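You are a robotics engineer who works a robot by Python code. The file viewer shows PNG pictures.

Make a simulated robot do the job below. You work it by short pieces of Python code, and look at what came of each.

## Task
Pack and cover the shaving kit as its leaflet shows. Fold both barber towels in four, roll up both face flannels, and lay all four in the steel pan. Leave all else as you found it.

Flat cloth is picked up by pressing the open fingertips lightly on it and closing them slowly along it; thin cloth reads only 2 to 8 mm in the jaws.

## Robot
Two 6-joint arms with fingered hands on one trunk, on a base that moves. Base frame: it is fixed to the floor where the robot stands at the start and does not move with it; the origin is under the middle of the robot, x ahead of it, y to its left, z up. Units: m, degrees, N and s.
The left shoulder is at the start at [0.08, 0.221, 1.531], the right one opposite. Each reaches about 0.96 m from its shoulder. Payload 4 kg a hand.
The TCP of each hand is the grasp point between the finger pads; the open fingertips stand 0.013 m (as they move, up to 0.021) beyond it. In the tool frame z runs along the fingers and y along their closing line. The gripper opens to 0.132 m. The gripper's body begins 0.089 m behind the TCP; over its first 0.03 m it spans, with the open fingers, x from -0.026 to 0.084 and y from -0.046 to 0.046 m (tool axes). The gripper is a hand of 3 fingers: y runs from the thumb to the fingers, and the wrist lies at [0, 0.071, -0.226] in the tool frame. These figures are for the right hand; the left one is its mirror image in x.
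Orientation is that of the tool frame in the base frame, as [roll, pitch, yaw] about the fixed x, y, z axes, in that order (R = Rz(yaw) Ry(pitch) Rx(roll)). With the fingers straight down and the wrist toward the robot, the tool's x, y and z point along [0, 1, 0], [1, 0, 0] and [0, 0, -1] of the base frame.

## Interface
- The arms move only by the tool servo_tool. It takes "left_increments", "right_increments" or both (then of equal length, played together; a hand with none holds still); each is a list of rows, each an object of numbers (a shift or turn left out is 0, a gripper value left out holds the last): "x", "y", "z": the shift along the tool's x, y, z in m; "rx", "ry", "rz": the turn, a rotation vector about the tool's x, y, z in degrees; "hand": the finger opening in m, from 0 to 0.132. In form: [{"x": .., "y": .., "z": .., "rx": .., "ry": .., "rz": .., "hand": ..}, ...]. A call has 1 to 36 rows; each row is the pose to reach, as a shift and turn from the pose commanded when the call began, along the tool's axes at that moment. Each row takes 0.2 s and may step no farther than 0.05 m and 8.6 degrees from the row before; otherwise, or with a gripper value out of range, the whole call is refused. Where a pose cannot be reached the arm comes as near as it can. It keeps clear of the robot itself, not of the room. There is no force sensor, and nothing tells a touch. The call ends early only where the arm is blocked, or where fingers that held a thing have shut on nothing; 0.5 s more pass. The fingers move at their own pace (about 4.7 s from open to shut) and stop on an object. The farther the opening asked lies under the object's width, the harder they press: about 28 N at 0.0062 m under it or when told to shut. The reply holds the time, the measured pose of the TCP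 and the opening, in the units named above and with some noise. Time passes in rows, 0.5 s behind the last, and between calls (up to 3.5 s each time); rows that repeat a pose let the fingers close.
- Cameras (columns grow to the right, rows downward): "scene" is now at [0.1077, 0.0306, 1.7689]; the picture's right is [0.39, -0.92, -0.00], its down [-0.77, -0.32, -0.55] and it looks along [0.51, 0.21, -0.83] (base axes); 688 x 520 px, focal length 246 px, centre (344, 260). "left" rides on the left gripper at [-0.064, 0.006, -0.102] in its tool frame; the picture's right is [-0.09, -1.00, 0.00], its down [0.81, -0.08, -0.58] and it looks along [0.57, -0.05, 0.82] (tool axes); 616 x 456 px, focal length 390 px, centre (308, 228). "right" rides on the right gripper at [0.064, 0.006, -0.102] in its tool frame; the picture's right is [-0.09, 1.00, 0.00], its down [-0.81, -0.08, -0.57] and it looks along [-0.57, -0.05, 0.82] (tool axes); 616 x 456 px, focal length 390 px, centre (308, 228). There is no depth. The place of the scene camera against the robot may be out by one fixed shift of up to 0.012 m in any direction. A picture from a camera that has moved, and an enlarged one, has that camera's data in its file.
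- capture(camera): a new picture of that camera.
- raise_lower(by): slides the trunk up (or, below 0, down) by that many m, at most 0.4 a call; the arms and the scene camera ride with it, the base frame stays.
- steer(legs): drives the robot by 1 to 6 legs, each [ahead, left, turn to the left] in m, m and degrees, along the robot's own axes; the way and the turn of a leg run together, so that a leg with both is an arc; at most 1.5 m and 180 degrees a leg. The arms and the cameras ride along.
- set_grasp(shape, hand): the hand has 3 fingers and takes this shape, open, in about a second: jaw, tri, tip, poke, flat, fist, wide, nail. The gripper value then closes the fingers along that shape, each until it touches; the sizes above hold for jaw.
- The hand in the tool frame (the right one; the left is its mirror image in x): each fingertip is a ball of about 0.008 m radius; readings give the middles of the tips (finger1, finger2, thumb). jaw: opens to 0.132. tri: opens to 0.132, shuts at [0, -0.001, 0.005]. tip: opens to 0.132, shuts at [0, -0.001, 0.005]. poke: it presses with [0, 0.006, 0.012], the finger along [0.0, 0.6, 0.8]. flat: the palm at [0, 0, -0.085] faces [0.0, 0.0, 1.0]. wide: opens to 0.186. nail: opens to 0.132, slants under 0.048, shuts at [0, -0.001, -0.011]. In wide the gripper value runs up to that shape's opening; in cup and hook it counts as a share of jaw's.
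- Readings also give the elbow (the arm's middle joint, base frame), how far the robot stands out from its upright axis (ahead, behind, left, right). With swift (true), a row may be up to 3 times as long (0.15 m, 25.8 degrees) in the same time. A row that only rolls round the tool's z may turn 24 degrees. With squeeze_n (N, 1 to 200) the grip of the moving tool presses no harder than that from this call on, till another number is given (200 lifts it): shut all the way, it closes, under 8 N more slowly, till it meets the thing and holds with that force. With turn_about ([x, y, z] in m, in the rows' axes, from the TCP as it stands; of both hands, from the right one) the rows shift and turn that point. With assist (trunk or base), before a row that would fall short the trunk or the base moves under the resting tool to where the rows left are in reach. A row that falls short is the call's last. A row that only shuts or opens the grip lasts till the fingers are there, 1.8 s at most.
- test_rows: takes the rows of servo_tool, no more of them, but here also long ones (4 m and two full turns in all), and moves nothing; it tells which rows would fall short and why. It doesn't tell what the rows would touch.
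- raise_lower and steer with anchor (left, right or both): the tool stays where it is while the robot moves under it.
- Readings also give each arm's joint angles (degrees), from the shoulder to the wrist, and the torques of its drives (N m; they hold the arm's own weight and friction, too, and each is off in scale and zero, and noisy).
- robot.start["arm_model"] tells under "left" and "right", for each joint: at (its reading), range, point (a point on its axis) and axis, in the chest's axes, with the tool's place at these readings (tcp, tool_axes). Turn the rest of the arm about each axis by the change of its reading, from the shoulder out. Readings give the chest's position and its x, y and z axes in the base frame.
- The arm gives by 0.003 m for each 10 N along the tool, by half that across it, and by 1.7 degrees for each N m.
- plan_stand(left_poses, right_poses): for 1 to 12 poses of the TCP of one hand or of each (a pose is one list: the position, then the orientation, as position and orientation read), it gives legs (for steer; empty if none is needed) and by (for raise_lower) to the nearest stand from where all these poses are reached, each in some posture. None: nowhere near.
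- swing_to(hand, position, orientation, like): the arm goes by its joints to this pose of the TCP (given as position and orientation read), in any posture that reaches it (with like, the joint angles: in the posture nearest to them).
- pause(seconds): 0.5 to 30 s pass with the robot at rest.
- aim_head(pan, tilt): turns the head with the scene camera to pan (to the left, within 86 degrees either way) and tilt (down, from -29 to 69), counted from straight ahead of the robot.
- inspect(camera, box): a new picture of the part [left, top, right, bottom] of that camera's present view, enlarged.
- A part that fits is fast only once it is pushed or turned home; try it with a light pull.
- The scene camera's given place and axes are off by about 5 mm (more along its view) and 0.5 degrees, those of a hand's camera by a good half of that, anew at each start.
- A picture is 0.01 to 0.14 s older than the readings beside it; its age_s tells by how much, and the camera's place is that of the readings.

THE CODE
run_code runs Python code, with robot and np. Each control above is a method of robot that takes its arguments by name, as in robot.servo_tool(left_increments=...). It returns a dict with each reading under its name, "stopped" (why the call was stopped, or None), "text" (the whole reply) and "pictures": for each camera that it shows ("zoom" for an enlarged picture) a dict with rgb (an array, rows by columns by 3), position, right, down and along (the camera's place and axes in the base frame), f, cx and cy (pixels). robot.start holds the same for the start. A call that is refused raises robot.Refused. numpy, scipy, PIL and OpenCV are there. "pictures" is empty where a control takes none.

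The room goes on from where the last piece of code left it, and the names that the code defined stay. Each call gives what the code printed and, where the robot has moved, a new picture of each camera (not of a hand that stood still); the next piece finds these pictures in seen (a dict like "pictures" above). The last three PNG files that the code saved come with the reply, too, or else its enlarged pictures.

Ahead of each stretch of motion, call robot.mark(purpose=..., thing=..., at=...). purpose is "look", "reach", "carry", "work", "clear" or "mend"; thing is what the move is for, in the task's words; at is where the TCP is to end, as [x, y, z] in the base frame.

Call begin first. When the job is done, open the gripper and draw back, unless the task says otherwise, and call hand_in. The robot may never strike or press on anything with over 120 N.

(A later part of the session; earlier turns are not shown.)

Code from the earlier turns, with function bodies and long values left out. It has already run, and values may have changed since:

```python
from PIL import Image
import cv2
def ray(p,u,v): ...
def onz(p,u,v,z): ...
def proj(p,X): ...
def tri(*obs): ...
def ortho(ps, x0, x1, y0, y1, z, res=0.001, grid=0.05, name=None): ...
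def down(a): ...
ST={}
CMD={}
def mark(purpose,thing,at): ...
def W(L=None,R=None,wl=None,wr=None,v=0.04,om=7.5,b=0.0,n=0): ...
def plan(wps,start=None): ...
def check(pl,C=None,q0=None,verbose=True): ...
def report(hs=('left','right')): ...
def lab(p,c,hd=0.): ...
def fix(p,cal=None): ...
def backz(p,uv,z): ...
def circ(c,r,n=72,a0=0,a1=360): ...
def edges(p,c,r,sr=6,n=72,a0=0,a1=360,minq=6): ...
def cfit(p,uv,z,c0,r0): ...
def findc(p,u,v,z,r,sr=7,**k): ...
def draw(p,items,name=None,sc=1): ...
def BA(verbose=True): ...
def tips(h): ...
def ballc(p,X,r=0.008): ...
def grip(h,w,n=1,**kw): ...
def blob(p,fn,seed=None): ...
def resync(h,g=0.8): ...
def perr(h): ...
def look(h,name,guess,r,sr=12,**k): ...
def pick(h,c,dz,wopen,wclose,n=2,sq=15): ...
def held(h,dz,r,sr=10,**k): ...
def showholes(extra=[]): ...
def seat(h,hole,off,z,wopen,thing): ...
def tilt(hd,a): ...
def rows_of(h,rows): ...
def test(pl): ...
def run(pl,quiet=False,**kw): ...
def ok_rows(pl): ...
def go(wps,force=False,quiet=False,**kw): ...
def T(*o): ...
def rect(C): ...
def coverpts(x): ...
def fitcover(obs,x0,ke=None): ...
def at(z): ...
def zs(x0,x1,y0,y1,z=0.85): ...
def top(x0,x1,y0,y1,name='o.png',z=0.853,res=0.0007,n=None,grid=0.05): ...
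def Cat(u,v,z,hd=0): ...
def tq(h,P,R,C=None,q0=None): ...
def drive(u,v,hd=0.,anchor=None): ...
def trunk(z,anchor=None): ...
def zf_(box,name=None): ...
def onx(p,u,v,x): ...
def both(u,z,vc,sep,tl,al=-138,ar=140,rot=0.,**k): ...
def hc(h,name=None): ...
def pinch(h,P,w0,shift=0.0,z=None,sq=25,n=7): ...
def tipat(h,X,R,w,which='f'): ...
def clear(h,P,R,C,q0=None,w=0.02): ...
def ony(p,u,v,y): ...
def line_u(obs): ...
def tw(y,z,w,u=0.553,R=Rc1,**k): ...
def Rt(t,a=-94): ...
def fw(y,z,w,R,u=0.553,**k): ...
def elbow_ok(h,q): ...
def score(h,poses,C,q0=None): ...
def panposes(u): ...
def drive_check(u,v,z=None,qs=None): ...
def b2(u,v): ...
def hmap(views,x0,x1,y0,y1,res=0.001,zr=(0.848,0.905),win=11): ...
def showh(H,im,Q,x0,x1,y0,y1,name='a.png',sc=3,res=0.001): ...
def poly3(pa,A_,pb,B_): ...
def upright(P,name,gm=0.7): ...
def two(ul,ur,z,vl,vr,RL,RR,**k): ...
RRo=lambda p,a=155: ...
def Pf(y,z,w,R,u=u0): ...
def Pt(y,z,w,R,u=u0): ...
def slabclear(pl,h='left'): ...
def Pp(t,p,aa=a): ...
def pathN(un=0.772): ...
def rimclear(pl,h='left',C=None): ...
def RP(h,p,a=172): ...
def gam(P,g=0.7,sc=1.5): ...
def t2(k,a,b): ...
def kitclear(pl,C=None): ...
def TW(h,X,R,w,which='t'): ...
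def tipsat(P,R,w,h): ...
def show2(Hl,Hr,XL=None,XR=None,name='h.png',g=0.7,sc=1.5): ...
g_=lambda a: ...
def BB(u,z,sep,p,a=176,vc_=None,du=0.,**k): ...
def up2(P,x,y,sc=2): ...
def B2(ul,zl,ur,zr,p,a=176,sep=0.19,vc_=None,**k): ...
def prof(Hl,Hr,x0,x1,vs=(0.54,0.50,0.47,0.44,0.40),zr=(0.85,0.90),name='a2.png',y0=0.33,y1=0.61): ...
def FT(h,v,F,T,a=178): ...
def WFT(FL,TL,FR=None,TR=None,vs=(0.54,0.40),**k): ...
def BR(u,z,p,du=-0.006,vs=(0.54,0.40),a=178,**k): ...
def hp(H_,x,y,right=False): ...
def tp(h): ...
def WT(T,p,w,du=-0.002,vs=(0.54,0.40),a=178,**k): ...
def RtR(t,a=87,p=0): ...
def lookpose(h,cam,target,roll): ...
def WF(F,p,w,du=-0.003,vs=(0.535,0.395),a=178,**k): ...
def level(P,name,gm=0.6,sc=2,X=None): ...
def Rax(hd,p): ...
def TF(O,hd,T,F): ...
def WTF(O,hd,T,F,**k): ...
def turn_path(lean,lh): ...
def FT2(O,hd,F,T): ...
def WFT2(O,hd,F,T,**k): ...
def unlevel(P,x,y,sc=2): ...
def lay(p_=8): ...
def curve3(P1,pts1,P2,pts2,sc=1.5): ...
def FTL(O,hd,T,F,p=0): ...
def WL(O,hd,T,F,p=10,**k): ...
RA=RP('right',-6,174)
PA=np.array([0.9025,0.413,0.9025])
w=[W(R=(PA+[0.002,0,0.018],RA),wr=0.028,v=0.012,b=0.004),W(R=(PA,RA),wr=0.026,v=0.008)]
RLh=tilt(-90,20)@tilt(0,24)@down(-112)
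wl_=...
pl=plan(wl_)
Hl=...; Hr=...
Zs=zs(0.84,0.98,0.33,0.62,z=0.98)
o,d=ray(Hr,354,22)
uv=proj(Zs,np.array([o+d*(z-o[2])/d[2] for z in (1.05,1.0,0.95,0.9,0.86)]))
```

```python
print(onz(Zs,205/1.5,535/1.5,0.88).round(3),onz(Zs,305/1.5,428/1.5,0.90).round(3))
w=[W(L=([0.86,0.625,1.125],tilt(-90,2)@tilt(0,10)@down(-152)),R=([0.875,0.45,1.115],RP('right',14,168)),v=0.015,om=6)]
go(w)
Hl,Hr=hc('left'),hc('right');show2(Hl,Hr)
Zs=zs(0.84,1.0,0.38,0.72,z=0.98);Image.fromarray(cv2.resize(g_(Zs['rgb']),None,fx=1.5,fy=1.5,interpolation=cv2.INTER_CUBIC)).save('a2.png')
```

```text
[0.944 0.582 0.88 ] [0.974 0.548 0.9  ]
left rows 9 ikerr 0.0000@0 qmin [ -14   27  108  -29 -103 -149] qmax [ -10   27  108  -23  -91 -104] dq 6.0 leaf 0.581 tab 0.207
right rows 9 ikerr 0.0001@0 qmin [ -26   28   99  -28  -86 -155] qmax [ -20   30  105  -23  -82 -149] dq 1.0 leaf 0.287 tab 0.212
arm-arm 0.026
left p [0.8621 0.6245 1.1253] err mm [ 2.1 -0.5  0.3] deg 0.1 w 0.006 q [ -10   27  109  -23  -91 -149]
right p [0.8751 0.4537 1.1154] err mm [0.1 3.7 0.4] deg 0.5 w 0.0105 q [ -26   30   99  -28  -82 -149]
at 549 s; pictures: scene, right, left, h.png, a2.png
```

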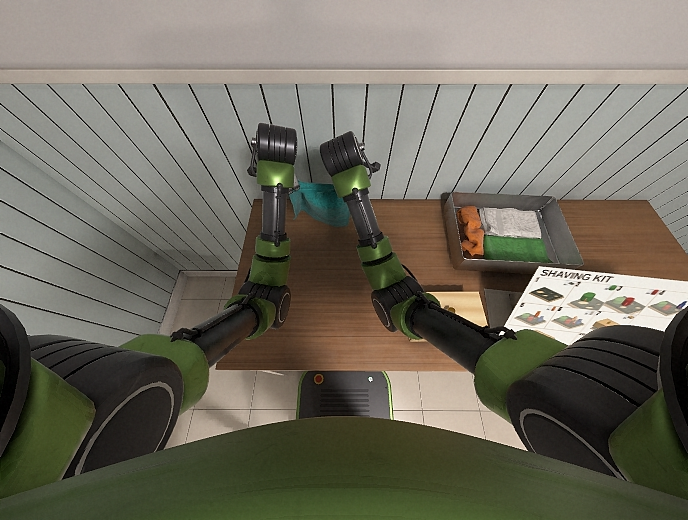

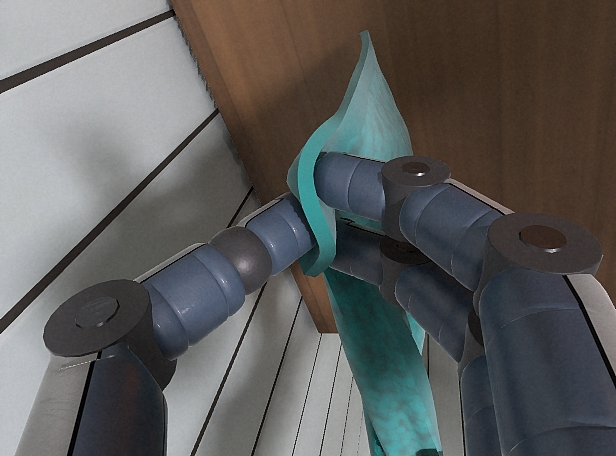

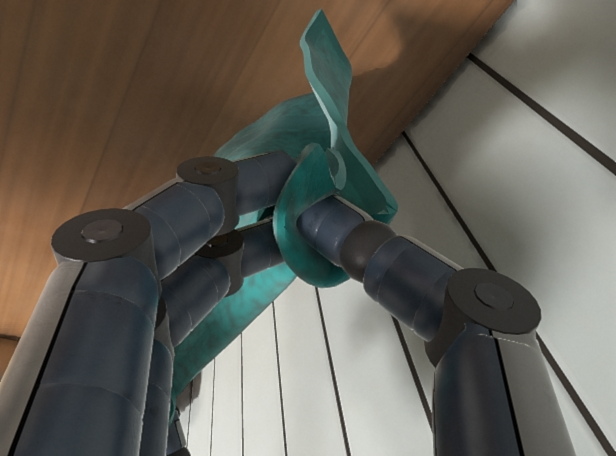

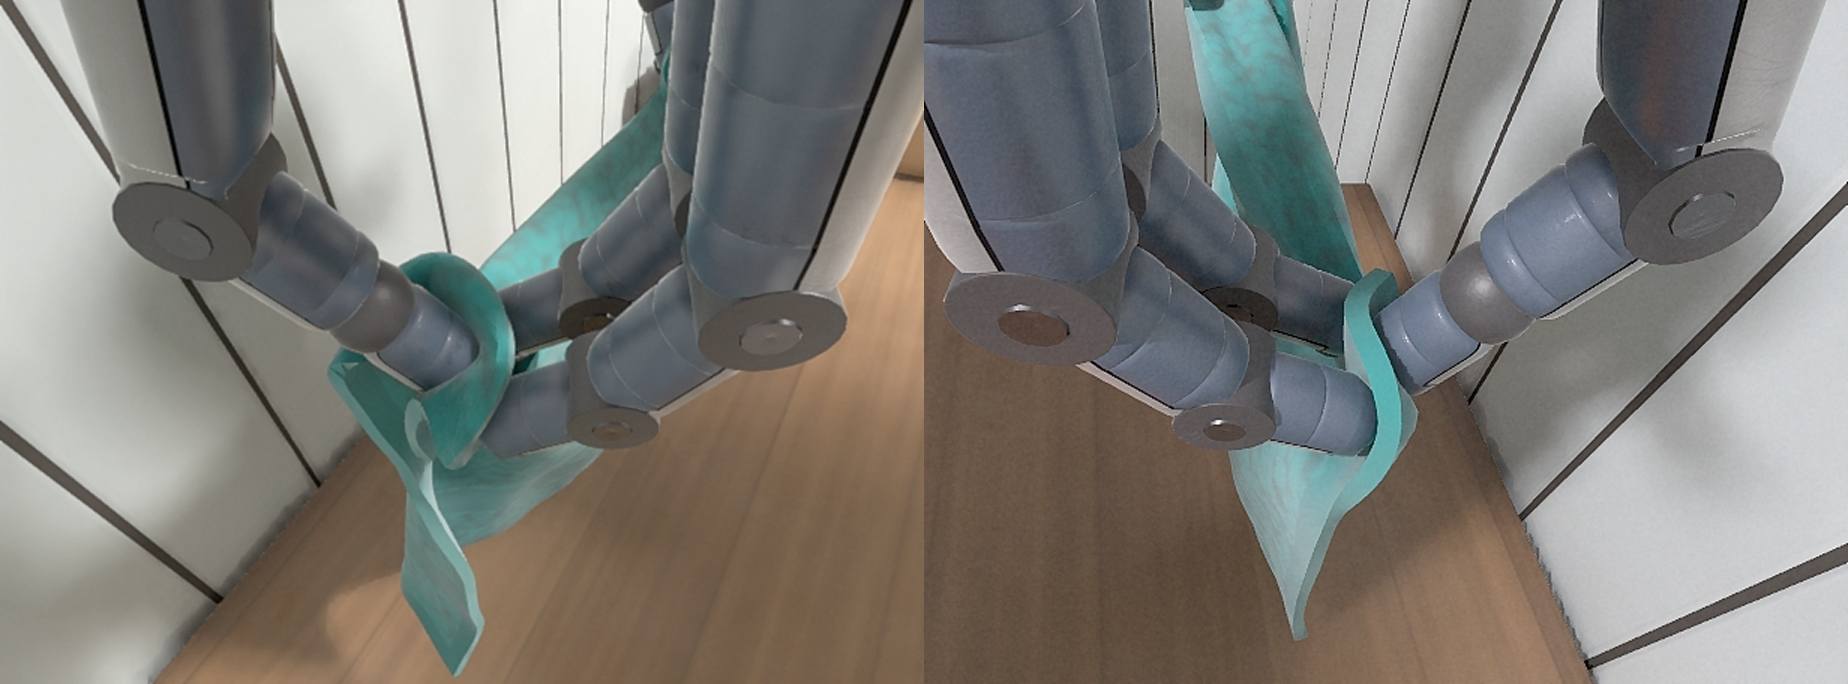

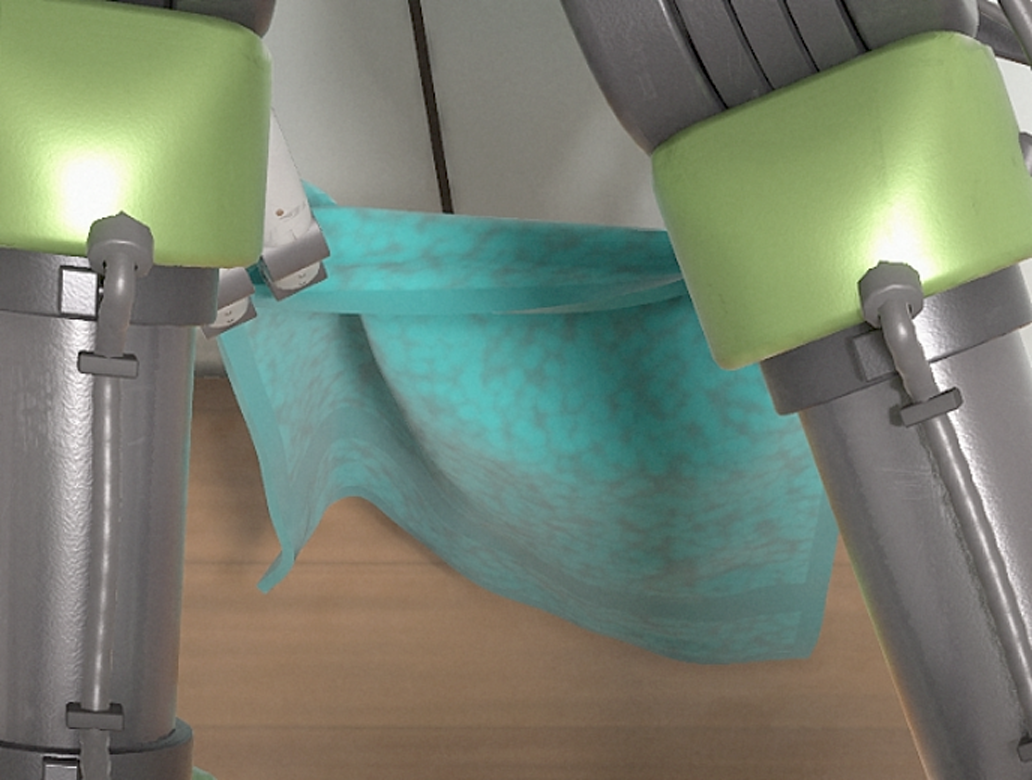

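```python
print('D',tri((Hl,320,10),(Zs,266/1.5,590/1.5)))
print('B',tri((Hr,365,31),(Zs,812/1.5,657/1.5)))
print(poly3(Zs,np.array([(300,550),(325,512),(355,497),(400,525),(480,585),(600,632),(700,661)])/1.5,Hl,[(320,10),(338,40),(352,70),(348,105),(335,100),(308,94),(270,110),(240,135),(218,153),(180,190)]).round(3))
print(poly3(Zs,np.array([(285,545),(262,460),(240,400),(222,345)])/1.5,Hl,[(320,10),(302,40),(310,80),(332,125),(345,160),(370,195),(392,222)]).round(3))
```

```text
D (array([0.8879, 0.6539, 0.9189]), [0.0004, 0.0004])
B (array([0.8855, 0.4513, 0.8815]), [0.0005, 0.0005])
[[0.912 0.644 0.912 0.   ]
 [0.928 0.636 0.914 0.   ]
 [0.941 0.627 0.908 0.   ]
 [0.96  0.616 0.867 0.   ]
 [1.001 0.596 0.773 0.   ]
 [1.03  0.549 0.698 0.   ]
 [0.884 0.494 0.881 0.   ]]
[[0.877 0.638 0.96  0.   ]
 [0.874 0.637 1.009 0.   ]
 [0.872 0.638 1.041 0.   ]
 [0.873 0.639 1.066 0.   ]]
at 549 s; pictures: none, as the robot has not moved
```

```python
def RLt(a,p=10,t=4): return tilt(-90,t)@tilt(0,p)@down(a)
def LR(ul,vl,zl,ur,vr,zr,al,p,**k): return W(L=([ul,vl,zl],RLt(al,p)),R=([ur,vr,zr],RP('right',p+3,170)),**k)
wd=[LR(0.862,0.622,1.072,0.868,0.456,1.090,-150,10,v=0.014,b=0.008),LR(0.81,0.595,1.030,0.812,0.429,1.048,-145,12,v=0.018,b=0.03),LR(0.735,0.565,0.972,0.732,0.399,0.985,-140,14,v=0.02,b=0.03),
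    LR(0.665,0.552,0.918,0.655,0.386,0.925,-134,15,v=0.02,b=0.02),LR(0.612,0.548,0.878,0.602,0.382,0.880,-128,14,v=0.015)]
pl=plan(wd);print(check(pl),kitclear(pl))
mark('work','teal face flannel',wd[-1]['left'][0])
go(wd,quiet=True);report()
Hl,Hr=hc('left'),hc('right');show2(Hl,Hr)
top(0.55,0.95,0.28,0.68,res=0.0005)
```

```text
left rows 23 ikerr 0.0002@3 qmin [ -38  -15  105  -46  -90 -148] qmax [-10  26 117 -23 -83 -87] dq 4.0 leaf 0.480 tab 0.092
right rows 23 ikerr 0.0001@0 qmin [ -42  -23   98  -47  -81 -149] qmax [ -26   29  120  -28  -61 -116] dq 3.0 leaf 0.285 tab 0.094
arm-arm 0.012
True 0.044
left p [0.6127 0.548  0.8778] err mm [ 0.7 -0.  -0.2] deg 0.2 w 0.0047 q [-38 -16 115 -46 -87 -88]
right p [0.6022 0.3834 0.8805] err mm [0.2 1.4 0.5] deg 0.3 w 0.0105 q [ -42  -23  119  -47  -61 -116]
at 554 s; pictures: scene, right, left, h.png, o.png
```

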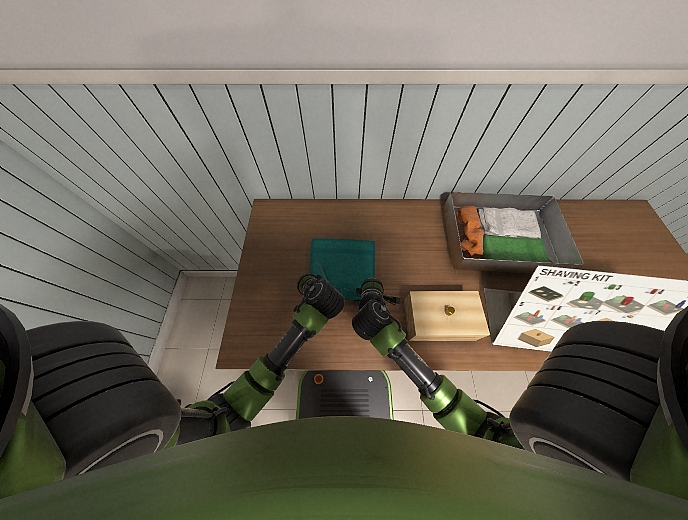

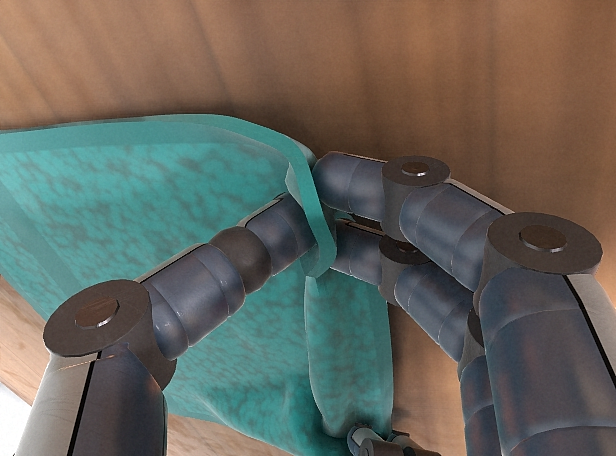

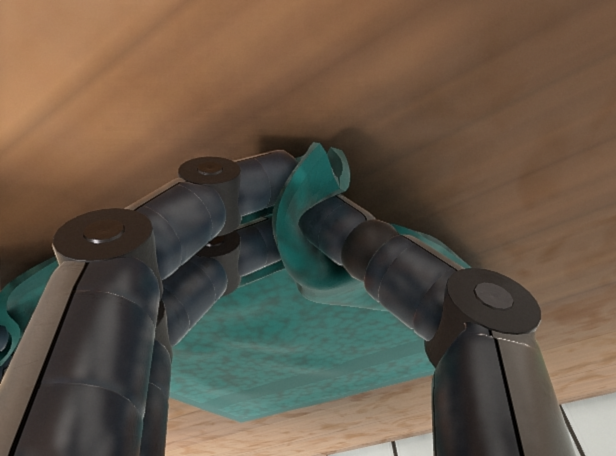

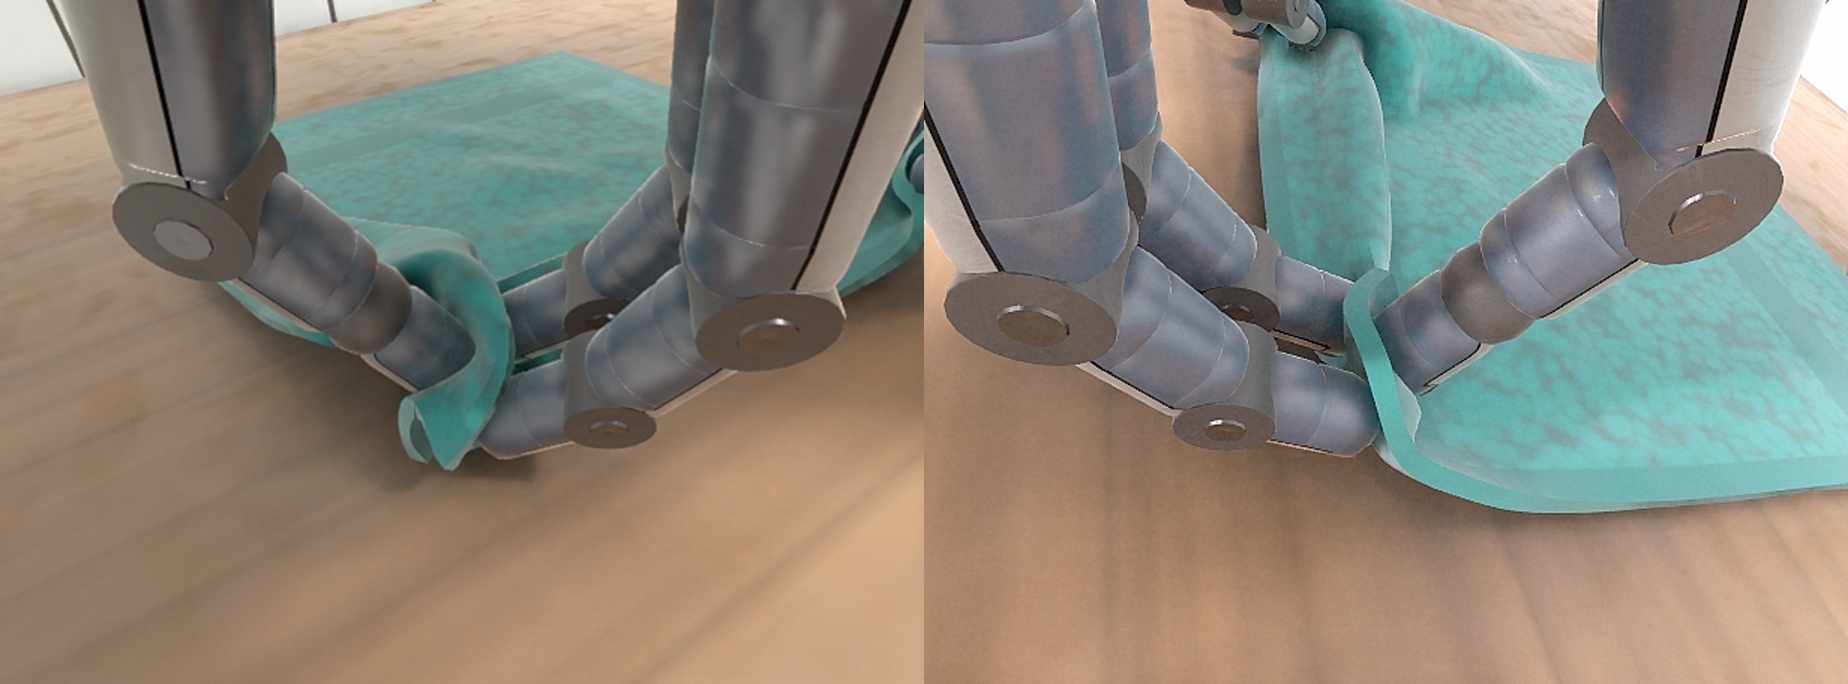

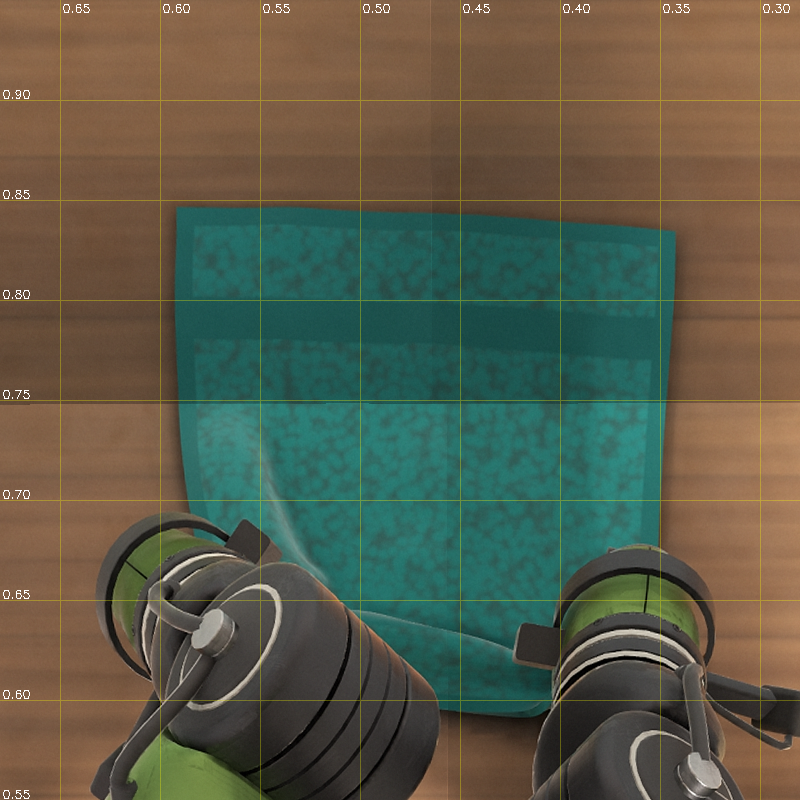

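```python
pL,RL=CMD['left'];pR,RR=CMD['right']
FL=pL+RL@np.array([0,0.003+0.008,0.005]);TR=pR+RR@np.array([0,-0.005-0.008,0.004])
RL1=RLt(-126,10,0);RR1=RP('right',14,170)
hemL,hemR=0.8455,0.8385;vL,vR=0.548,0.386
def farp(h,u,v,z,w=0.042): 
    R=RP(h,0,177);return (tipat(h,[u-0.005,v,z],R,w,'t'),R)
w=[W(L=(tipat('left',FL+[-0.006,0.004,-0.002],RL1,0.036,'f'),RL1),R=(tipat('right',TR+[-0.008,0,0.002],RR1,0.036,'t'),RR1),wl=0.036,wr=0.036,n=5),
   W(L=(tipat('left',FL+[-0.006,0.010,0.04],RL1,0.042,'f'),RLt(-132,8,0)),R=(tipat('right',TR+[-0.008,-0.003,0.045],RR1,0.042,'t'),RP('right',10,172)),wl=0.042,wr=0.042,v=0.014,b=0.015),
   W(L=([0.72,0.565,0.95],RLt(-160,4,0)),R=([0.72,0.38,0.95],RP('right',4,175)),v=0.035,b=0.04),
   W(L=farp('left',hemL,vL,0.895),R=farp('right',hemR,vR,0.895),v=0.03)]
pl=plan(w);print(check(pl),kitclear(pl))
mark('reach','teal face flannel',farp('left',hemL,vL,0.8595)[0])
go(w,quiet=True);report()
Hl,Hr=hc('left'),hc('right')
XL=tipsat(*farp('left',hemL,vL,0.855),0.042,'left');XR=tipsat(*farp('right',hemR,vR,0.855),0.042,'right')
show2(Hl,Hr,XL,XR)
top(0.55,0.95,0.28,0.68,res=0.0005)
```

```text
left rows 16 ikerr 0.0001@0 qmin [ -38  -15   89  -46  -92 -158] qmax [-17  14 119 -14 -65 -89] dq 9.0 leaf 0.479 tab 0.094
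right rows 16 ikerr 0.0001@0 qmin [ -43  -24   89  -46  -74 -156] qmax [ -19   13  126  -15  -61 -117] dq 7.0 leaf 0.272 tab 0.094
arm-arm 0.014
True 0.045
left p [0.8133 0.5467 0.8981] err mm [ 1.8  0.2 -0.9] deg 0.1 w 0.041 q [ -17   13   90  -14  -65 -158]
right p [0.8057 0.3889 0.898 ] err mm [ 1.2  1.3 -1. ] deg 0.2 w 0.0395 q [ -19   13   90  -16  -66 -156]
at 559 s; pictures: scene, right, left, h.png, o.png
```

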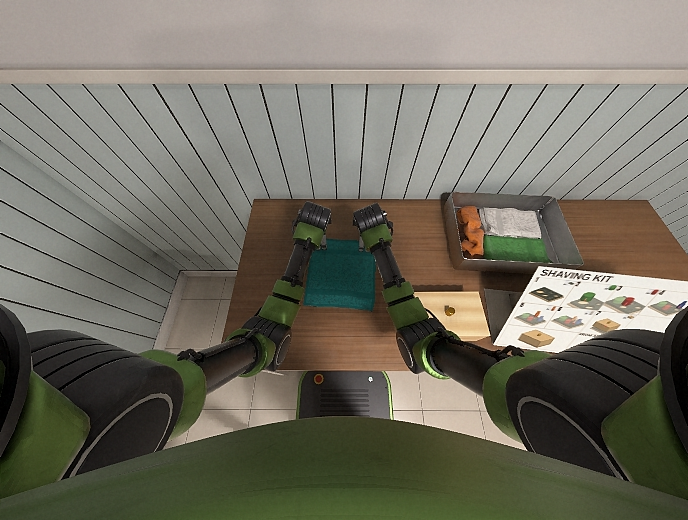

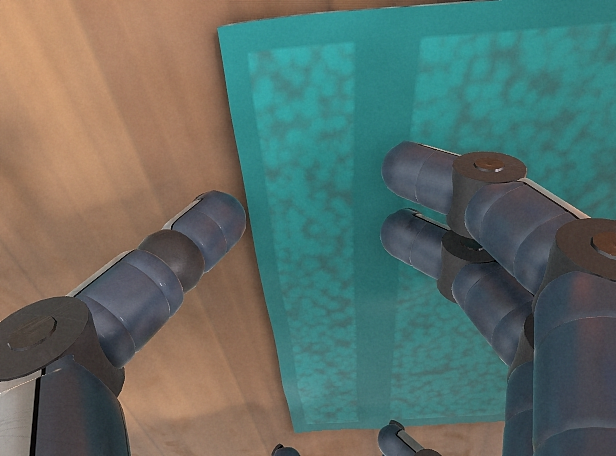

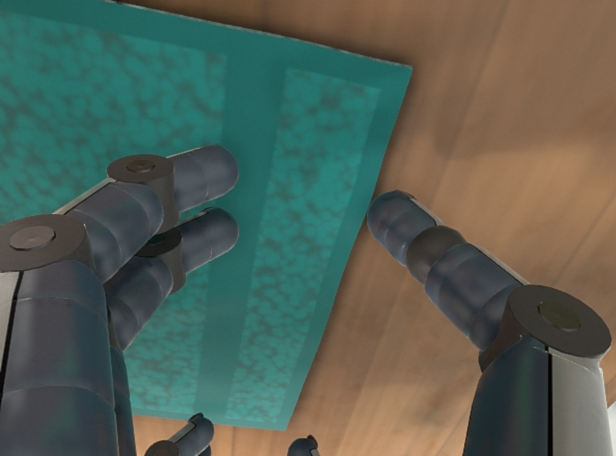

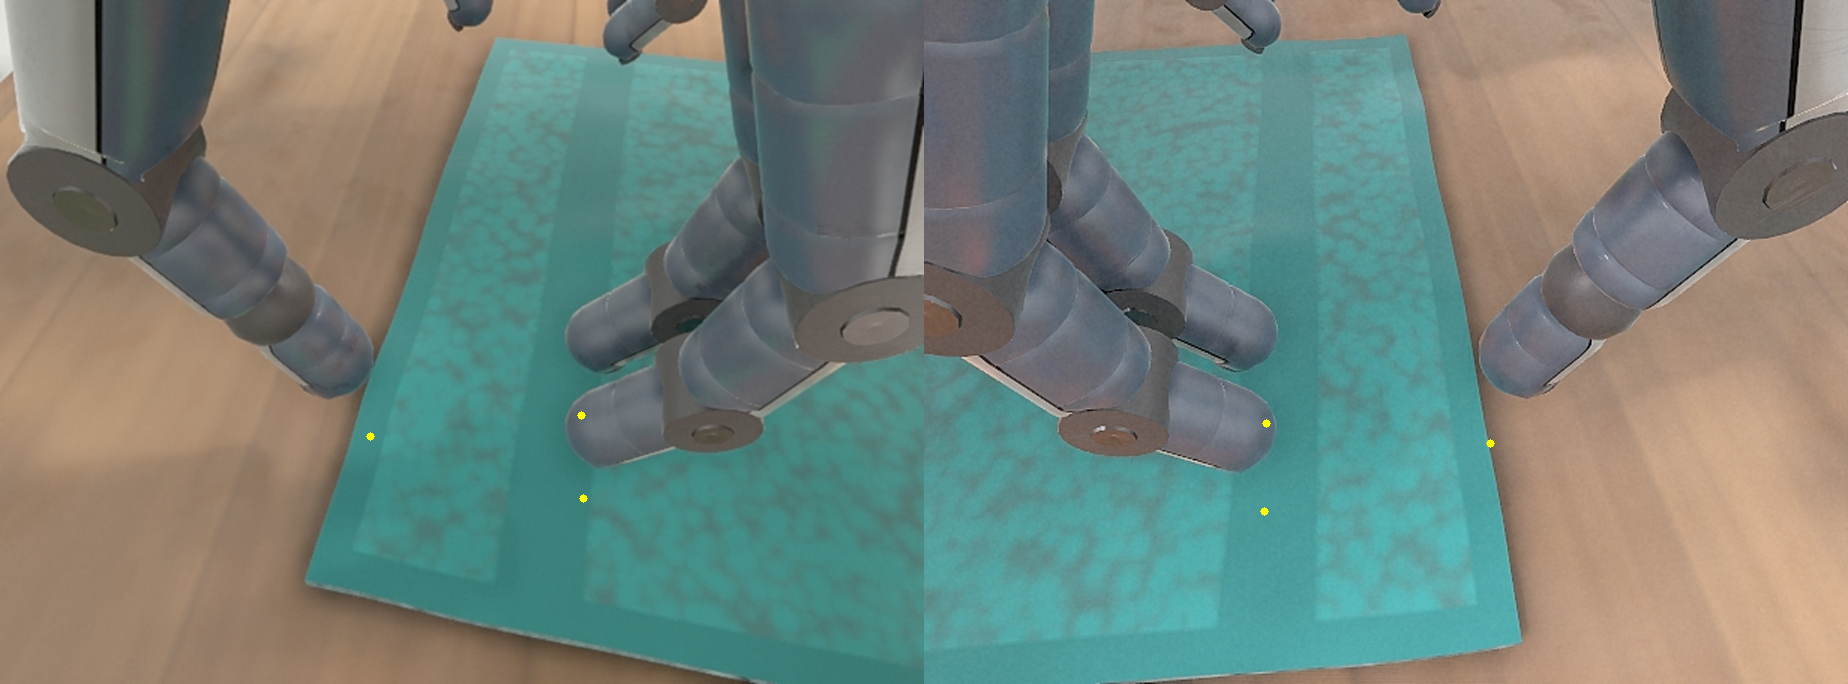

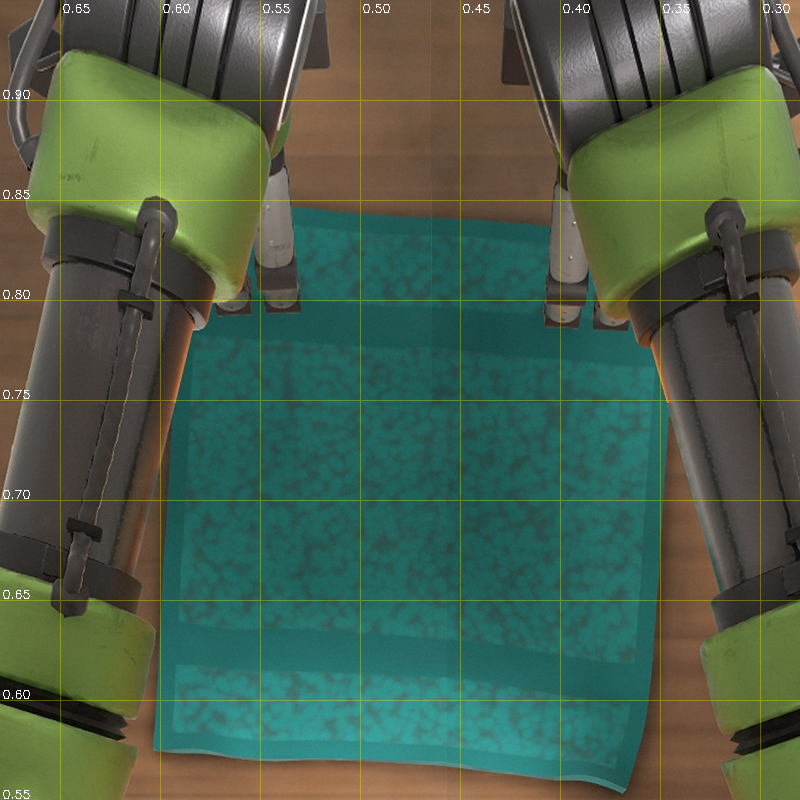

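```python
hemR=0.8325
PLf,RLf=farp('left',hemL-0.001,vL,0.8595);PRf,RRf=farp('right',hemR,vR,0.8595)
print(PLf,PRf)
vcT=(PLf[1]+PRf[1])/2;sepT=np.linalg.norm(PLf-PRf)
def BT(u,z,p,sep=None,du=0.,**k):
    s=sepT if sep is None else sep
    return W(L=([u+du,vcT+s/2,z],RP('left',p,177)),R=([u-du,vcT-s/2,z],RP('right',p,177)),**k)
wl_=[BT(0.800,0.94,2,du=0.004,v=0.018,b=0.02),BT(0.825,1.05,6,v=0.028,b=0.03),BT(0.858,1.094,8,v=0.018),
     BT(0.850,1.068,8,v=0.012,b=0.008),BT(0.795,1.028,10,v=0.018,b=0.03),BT(0.725,0.972,13,v=0.02,b=0.03),BT(0.665,0.921,13,v=0.02,b=0.02),BT(0.622,0.889,9,v=0.014)]
st={'left':(PLf,RLf),'right':(PRf,RRf)};pl=plan(wl_,start=st);print(check(pl),kitclear(pl))
go([W(L=PLf+[0,0,0.008],R=PRf+[0,0,0.008],v=0.011),W(L=PLf,R=PRf,v=0.005)],quiet=True);report()
go([W(wl=0.01,wr=0.01,n=8),W(wl=0.0,wr=0.0,n=3)],quiet=True,squeeze_n=25);report()
Hl,Hr=hc('left'),hc('right');show2(Hl,Hr,name='a1.png')
if min(ST['left_gripper_width'],ST['right_gripper_width'])>0.004:
    mark('work','teal face flannel',wl_[-1]['left'][0])
    go(wl_,quiet=True);report()
    Hl,Hr=hc('left'),hc('right');show2(Hl,Hr)
    top(0.55,0.95,0.28,0.68,res=0.0005)
```

```text
[0.8105 0.5465 0.8635] [0.7985 0.3875 0.8635]
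left rows 31 ikerr 0.0001@13 qmin [ -32  -18   87  -29  -84 -165] qmax [ -17   25  120  -14  -61 -140] dq 3.0 leaf 0.517 tab 0.100
right rows 31 ikerr 0.0001@13 qmin [ -34  -17   89  -31  -84 -163] qmax [ -18   26  119  -15  -62 -138] dq 3.0 leaf 0.272 tab 0.100
arm-arm 0.042
True 0.057
left p [0.8121 0.5463 0.8666] err mm [ 1.6 -0.2  3.1] deg 0.2 w 0.042 q [ -17   13   85  -15  -60 -157]
right p [0.7992 0.3888 0.8665] err mm [0.6 1.3 3. ] deg 0.2 w 0.041 q [ -19   12   86  -16  -61 -154]
left p [0.8118 0.546  0.8645] err mm [ 1.2 -0.5  1. ] deg 0.2 w 0.013 q [ -18   13   84  -15  -60 -157]
right p [0.7989 0.389  0.8644] err mm [0.3 1.5 0.9] deg 0.2 w 0.0135 q [ -20   12   86  -16  -61 -154]
left p [0.6229 0.5465 0.8876] err mm [ 0.9 -0.2 -1.4] deg 0.2 w 0.012 q [ -32  -18  119  -29  -61 -140]
right p [0.6228 0.3884 0.8878] err mm [ 0.8  1.1 -1.2] deg 0.2 w 0.013 q [ -34  -17  118  -31  -62 -137]
at 571 s; pictures: scene, right, left, a1.png, h.png, o.png
```

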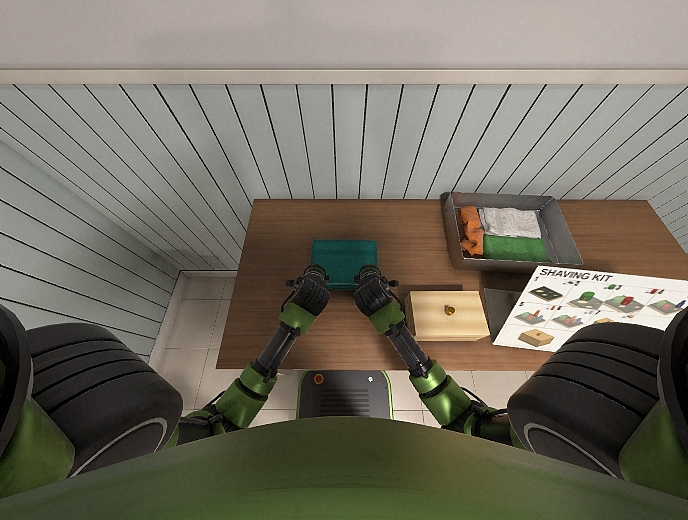

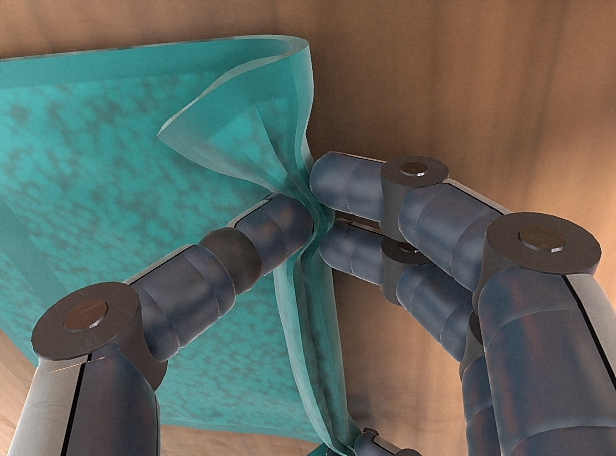

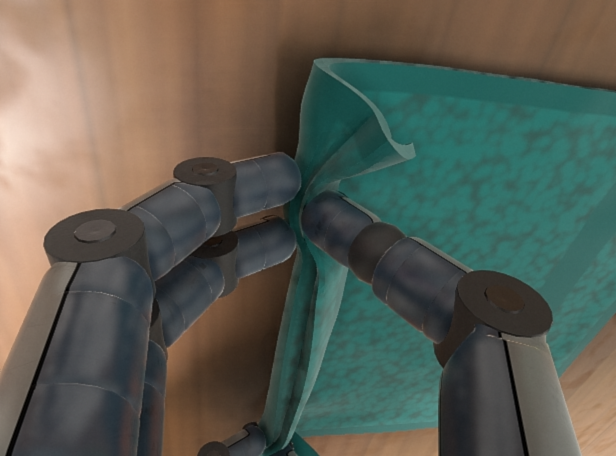

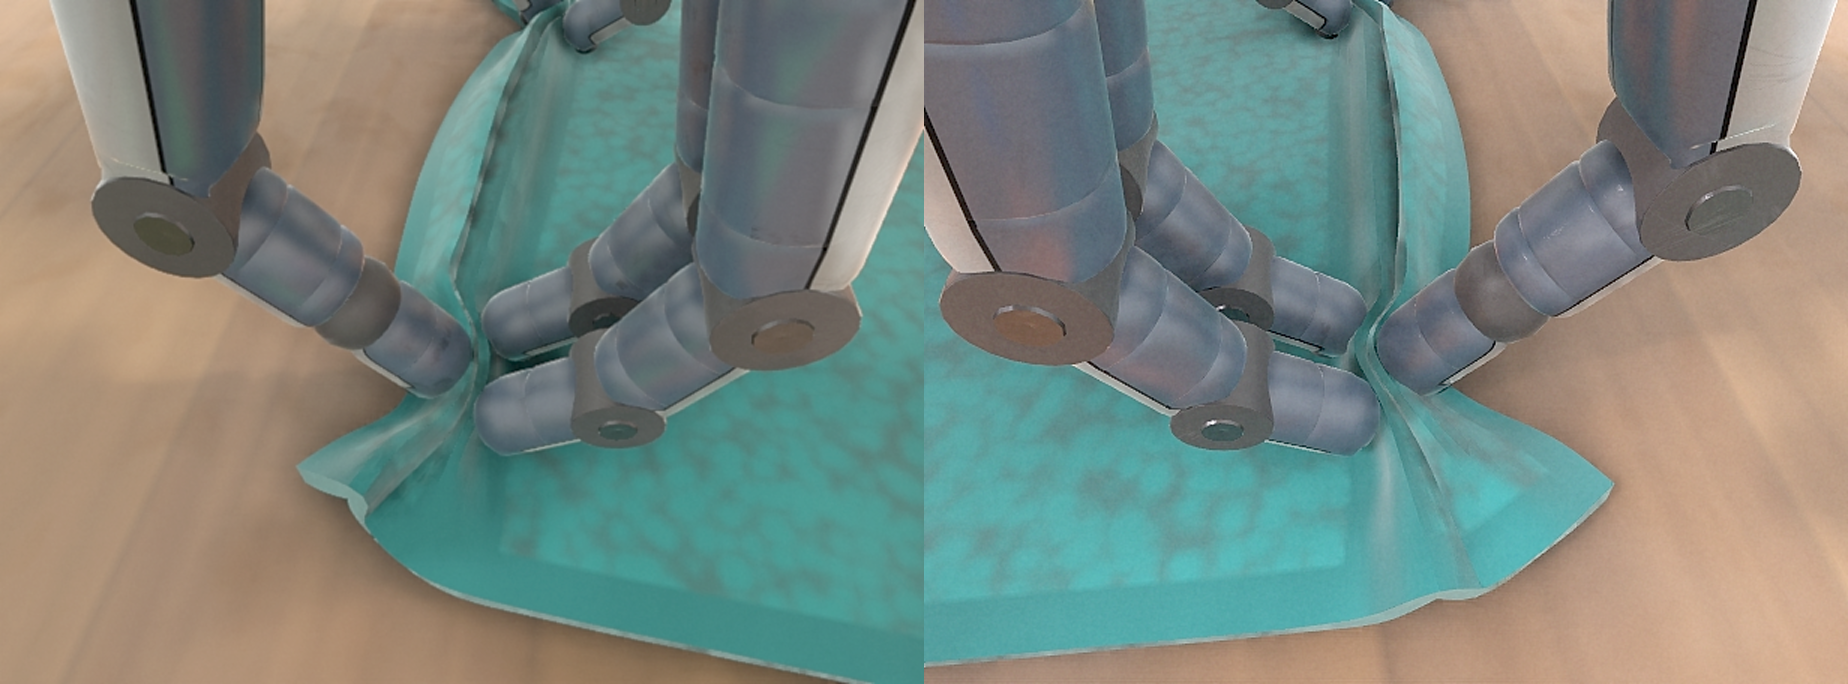

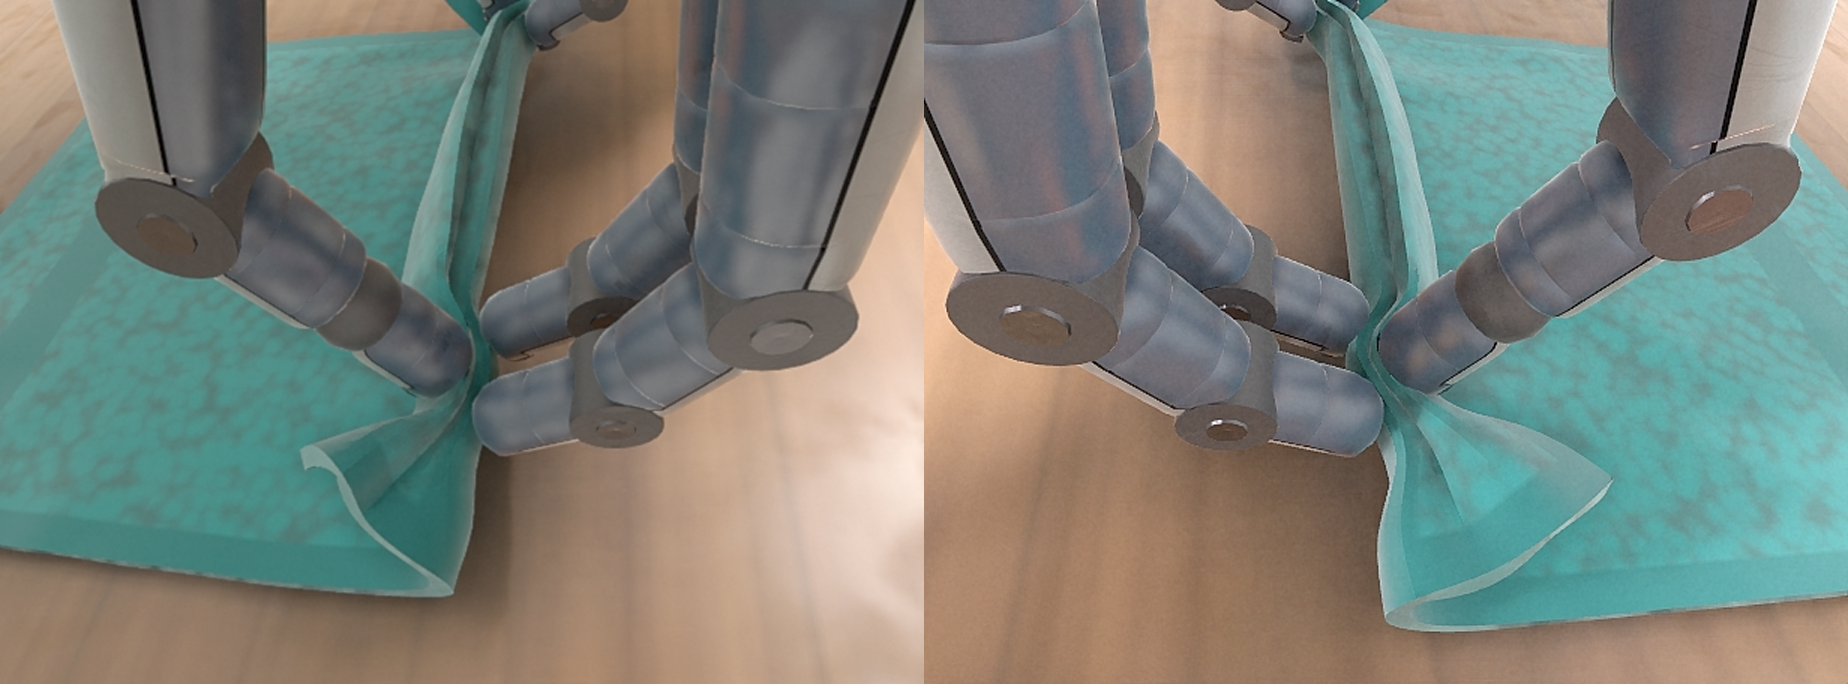

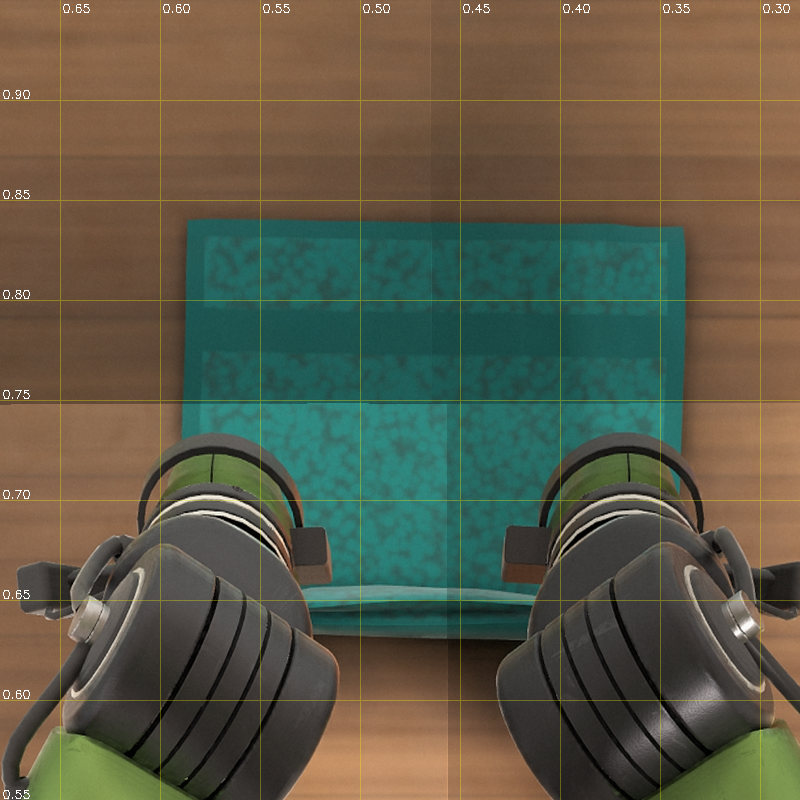

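```python
print('L',np.array([ony(Hl,u,v,0.587) for u,v in((600,91),(500,73),(400,62),(318,58),(345,82),(375,108),(392,142),(413,150))]).round(3))
print('R',np.array([ony(Hr,u,v,0.342) for u,v in((10,57),(150,42),(270,36),(306,42),(260,60),(222,75),(190,108),(158,136))]).round(3))
Zs=zs(0.60,0.68,0.41,0.53,z=0.87);Image.fromarray(g_(Zs['rgb'])).save('a2.png')
print(poly3(Hr,[(275,268),(280,300),(290,345),(302,395)],Hl,[(346,265),(340,300),(325,355),(305,405),(290,440)]).round(3))
```

```text
L [[0.743 0.587 0.851]
 [0.705 0.587 0.84 ]
 [0.661 0.587 0.843]
 [0.628 0.587 0.853]
 [0.631 0.587 0.88 ]
 [0.633 0.587 0.901]
 [0.63  0.587 0.921]
 [0.633 0.587 0.924]]
R [[0.756 0.342 0.826]
 [0.681 0.342 0.842]
 [0.631 0.342 0.864]
 [0.618 0.342 0.88 ]
 [0.626 0.342 0.893]
 [0.632 0.342 0.903]
 [0.631 0.342 0.922]
 [0.631 0.342 0.934]]
[[0.64  0.414 0.881 0.   ]
 [0.641 0.428 0.883 0.   ]
 [0.64  0.447 0.888 0.   ]
 [0.636 0.467 0.897 0.   ]]
at 571 s; pictures: a2.png
```

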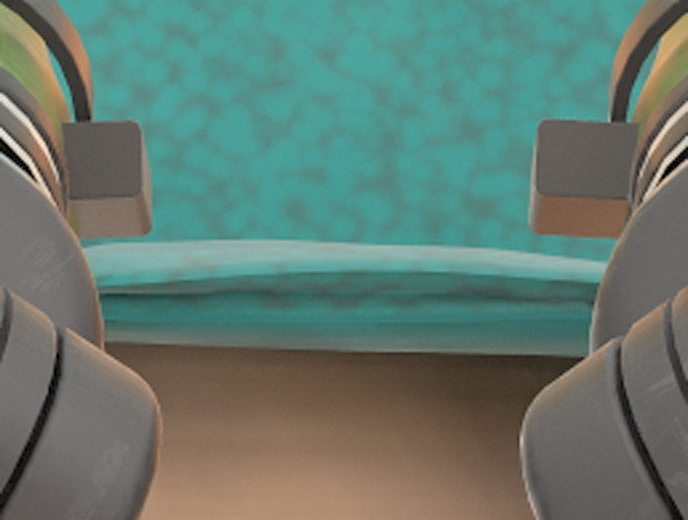

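```python
def ondist(P,u,v,C,D):
    o,d=ray(P,u,v);d=d/np.linalg.norm(d);b=d@(o-C);disc=b*b-((o-C)@(o-C)-D*D)
    return [(o+(-b+s*np.sqrt(max(disc,0)))*d).round(3) for s in(-1,1)],round(float(disc),5)
for h,P,uv in(('left',Hl,(413,150)),('right',Hr,(158,136))):
    T=tips(h)[2];print(h,T,ondist(P,*uv,T,0.046))
print(onz(Hr,306,42,0.865),onz(Hl,318,58,0.865))
print([onz(Hr,u,v,0.854).round(3) for u,v in((10,57),(150,42),(230,36))],[onz(Hl,u,v,0.854).round(3) for u,v in((600,91),(500,73),(400,62))])
```

```text
left [0.6306 0.5467 0.8872] ([array([0.639, 0.583, 0.914]), array([0.667, 0.561, 0.862])], 0.00099)
right [0.6315 0.3876 0.888 ] ([array([0.646, 0.35 , 0.911]), array([0.669, 0.363, 0.876])], 0.00048)
[0.6211 0.3446 0.865 ] [0.6252 0.5894 0.865 ]
[array([0.728, 0.339, 0.854]), array([0.674, 0.34 , 0.854]), array([0.647, 0.342, 0.854])] [array([0.74 , 0.588, 0.854]), array([0.695, 0.59 , 0.854]), array([0.656, 0.589, 0.854])]
at 571 s; pictures: none, as the robot has not moved
```

```python
vsT=(vcT+sepT/2+0.0015,vcT-sepT/2-0.0015)
def WTt(T,p,w=0.012,cmdw=None,**k):
    x=WT(T,p,w,du=-0.001,vs=vsT,a=177,**k);x['wleft']=x['wright']=cmdw;return x
f=[WTt((0.640,0.897),-15,v=0.01,b=0.005),WTt((0.652,0.892),-42,v=0.008,b=0.005),WTt((0.663,0.876),-50,v=0.007,b=0.004),WTt((0.670,0.8655),-52,v=0.006)]
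pl=plan(f);print(check(pl),kitclear(pl))
mark('work','teal face flannel',f[-1]['left'][0])
go(f,quiet=True);report();print(tp('left'),tp('right'))
Hl,Hr=hc('left'),hc('right');show2(Hl,Hr)
Zs=zs(0.60,0.76,0.32,0.61,z=0.86);o1=ortho([Zs],0.58,0.76,0.31,0.62,0.862,res=0.0003,grid=0.02);Image.fromarray(g_(o1)).save('a2.png')
```

```text
left rows 12 ikerr 0.0001@0 qmin [ -29  -14   67  -22 -104 -163] qmax [ -15   23  118    1  -69 -147] dq 8.0 leaf 0.516 tab 0.054
right rows 12 ikerr 0.0001@0 qmin [ -31  -13   66  -23 -104 -161] qmax [ -17   24  118    2  -70 -145] dq 8.0 leaf 0.270 tab 0.054
arm-arm 0.043
True 0.062
left p [0.666  0.547  0.8776] err mm [ 1.4 -0.5 -1.4] deg 0.1 w 0.0105 q [ -16   22   68    1 -103 -162]
right p [0.665  0.3879 0.8782] err mm [ 1.5  1.4 -0.8] deg 0.2 w 0.0115 q [ -17   23   68    2 -102 -161]
(array([0.6567, 0.8831]), array([0.6698, 0.8726])) (array([0.6562, 0.8833]), array([0.6698, 0.8742]))
at 575 s; pictures: scene, right, left, h.png, a2.png
```

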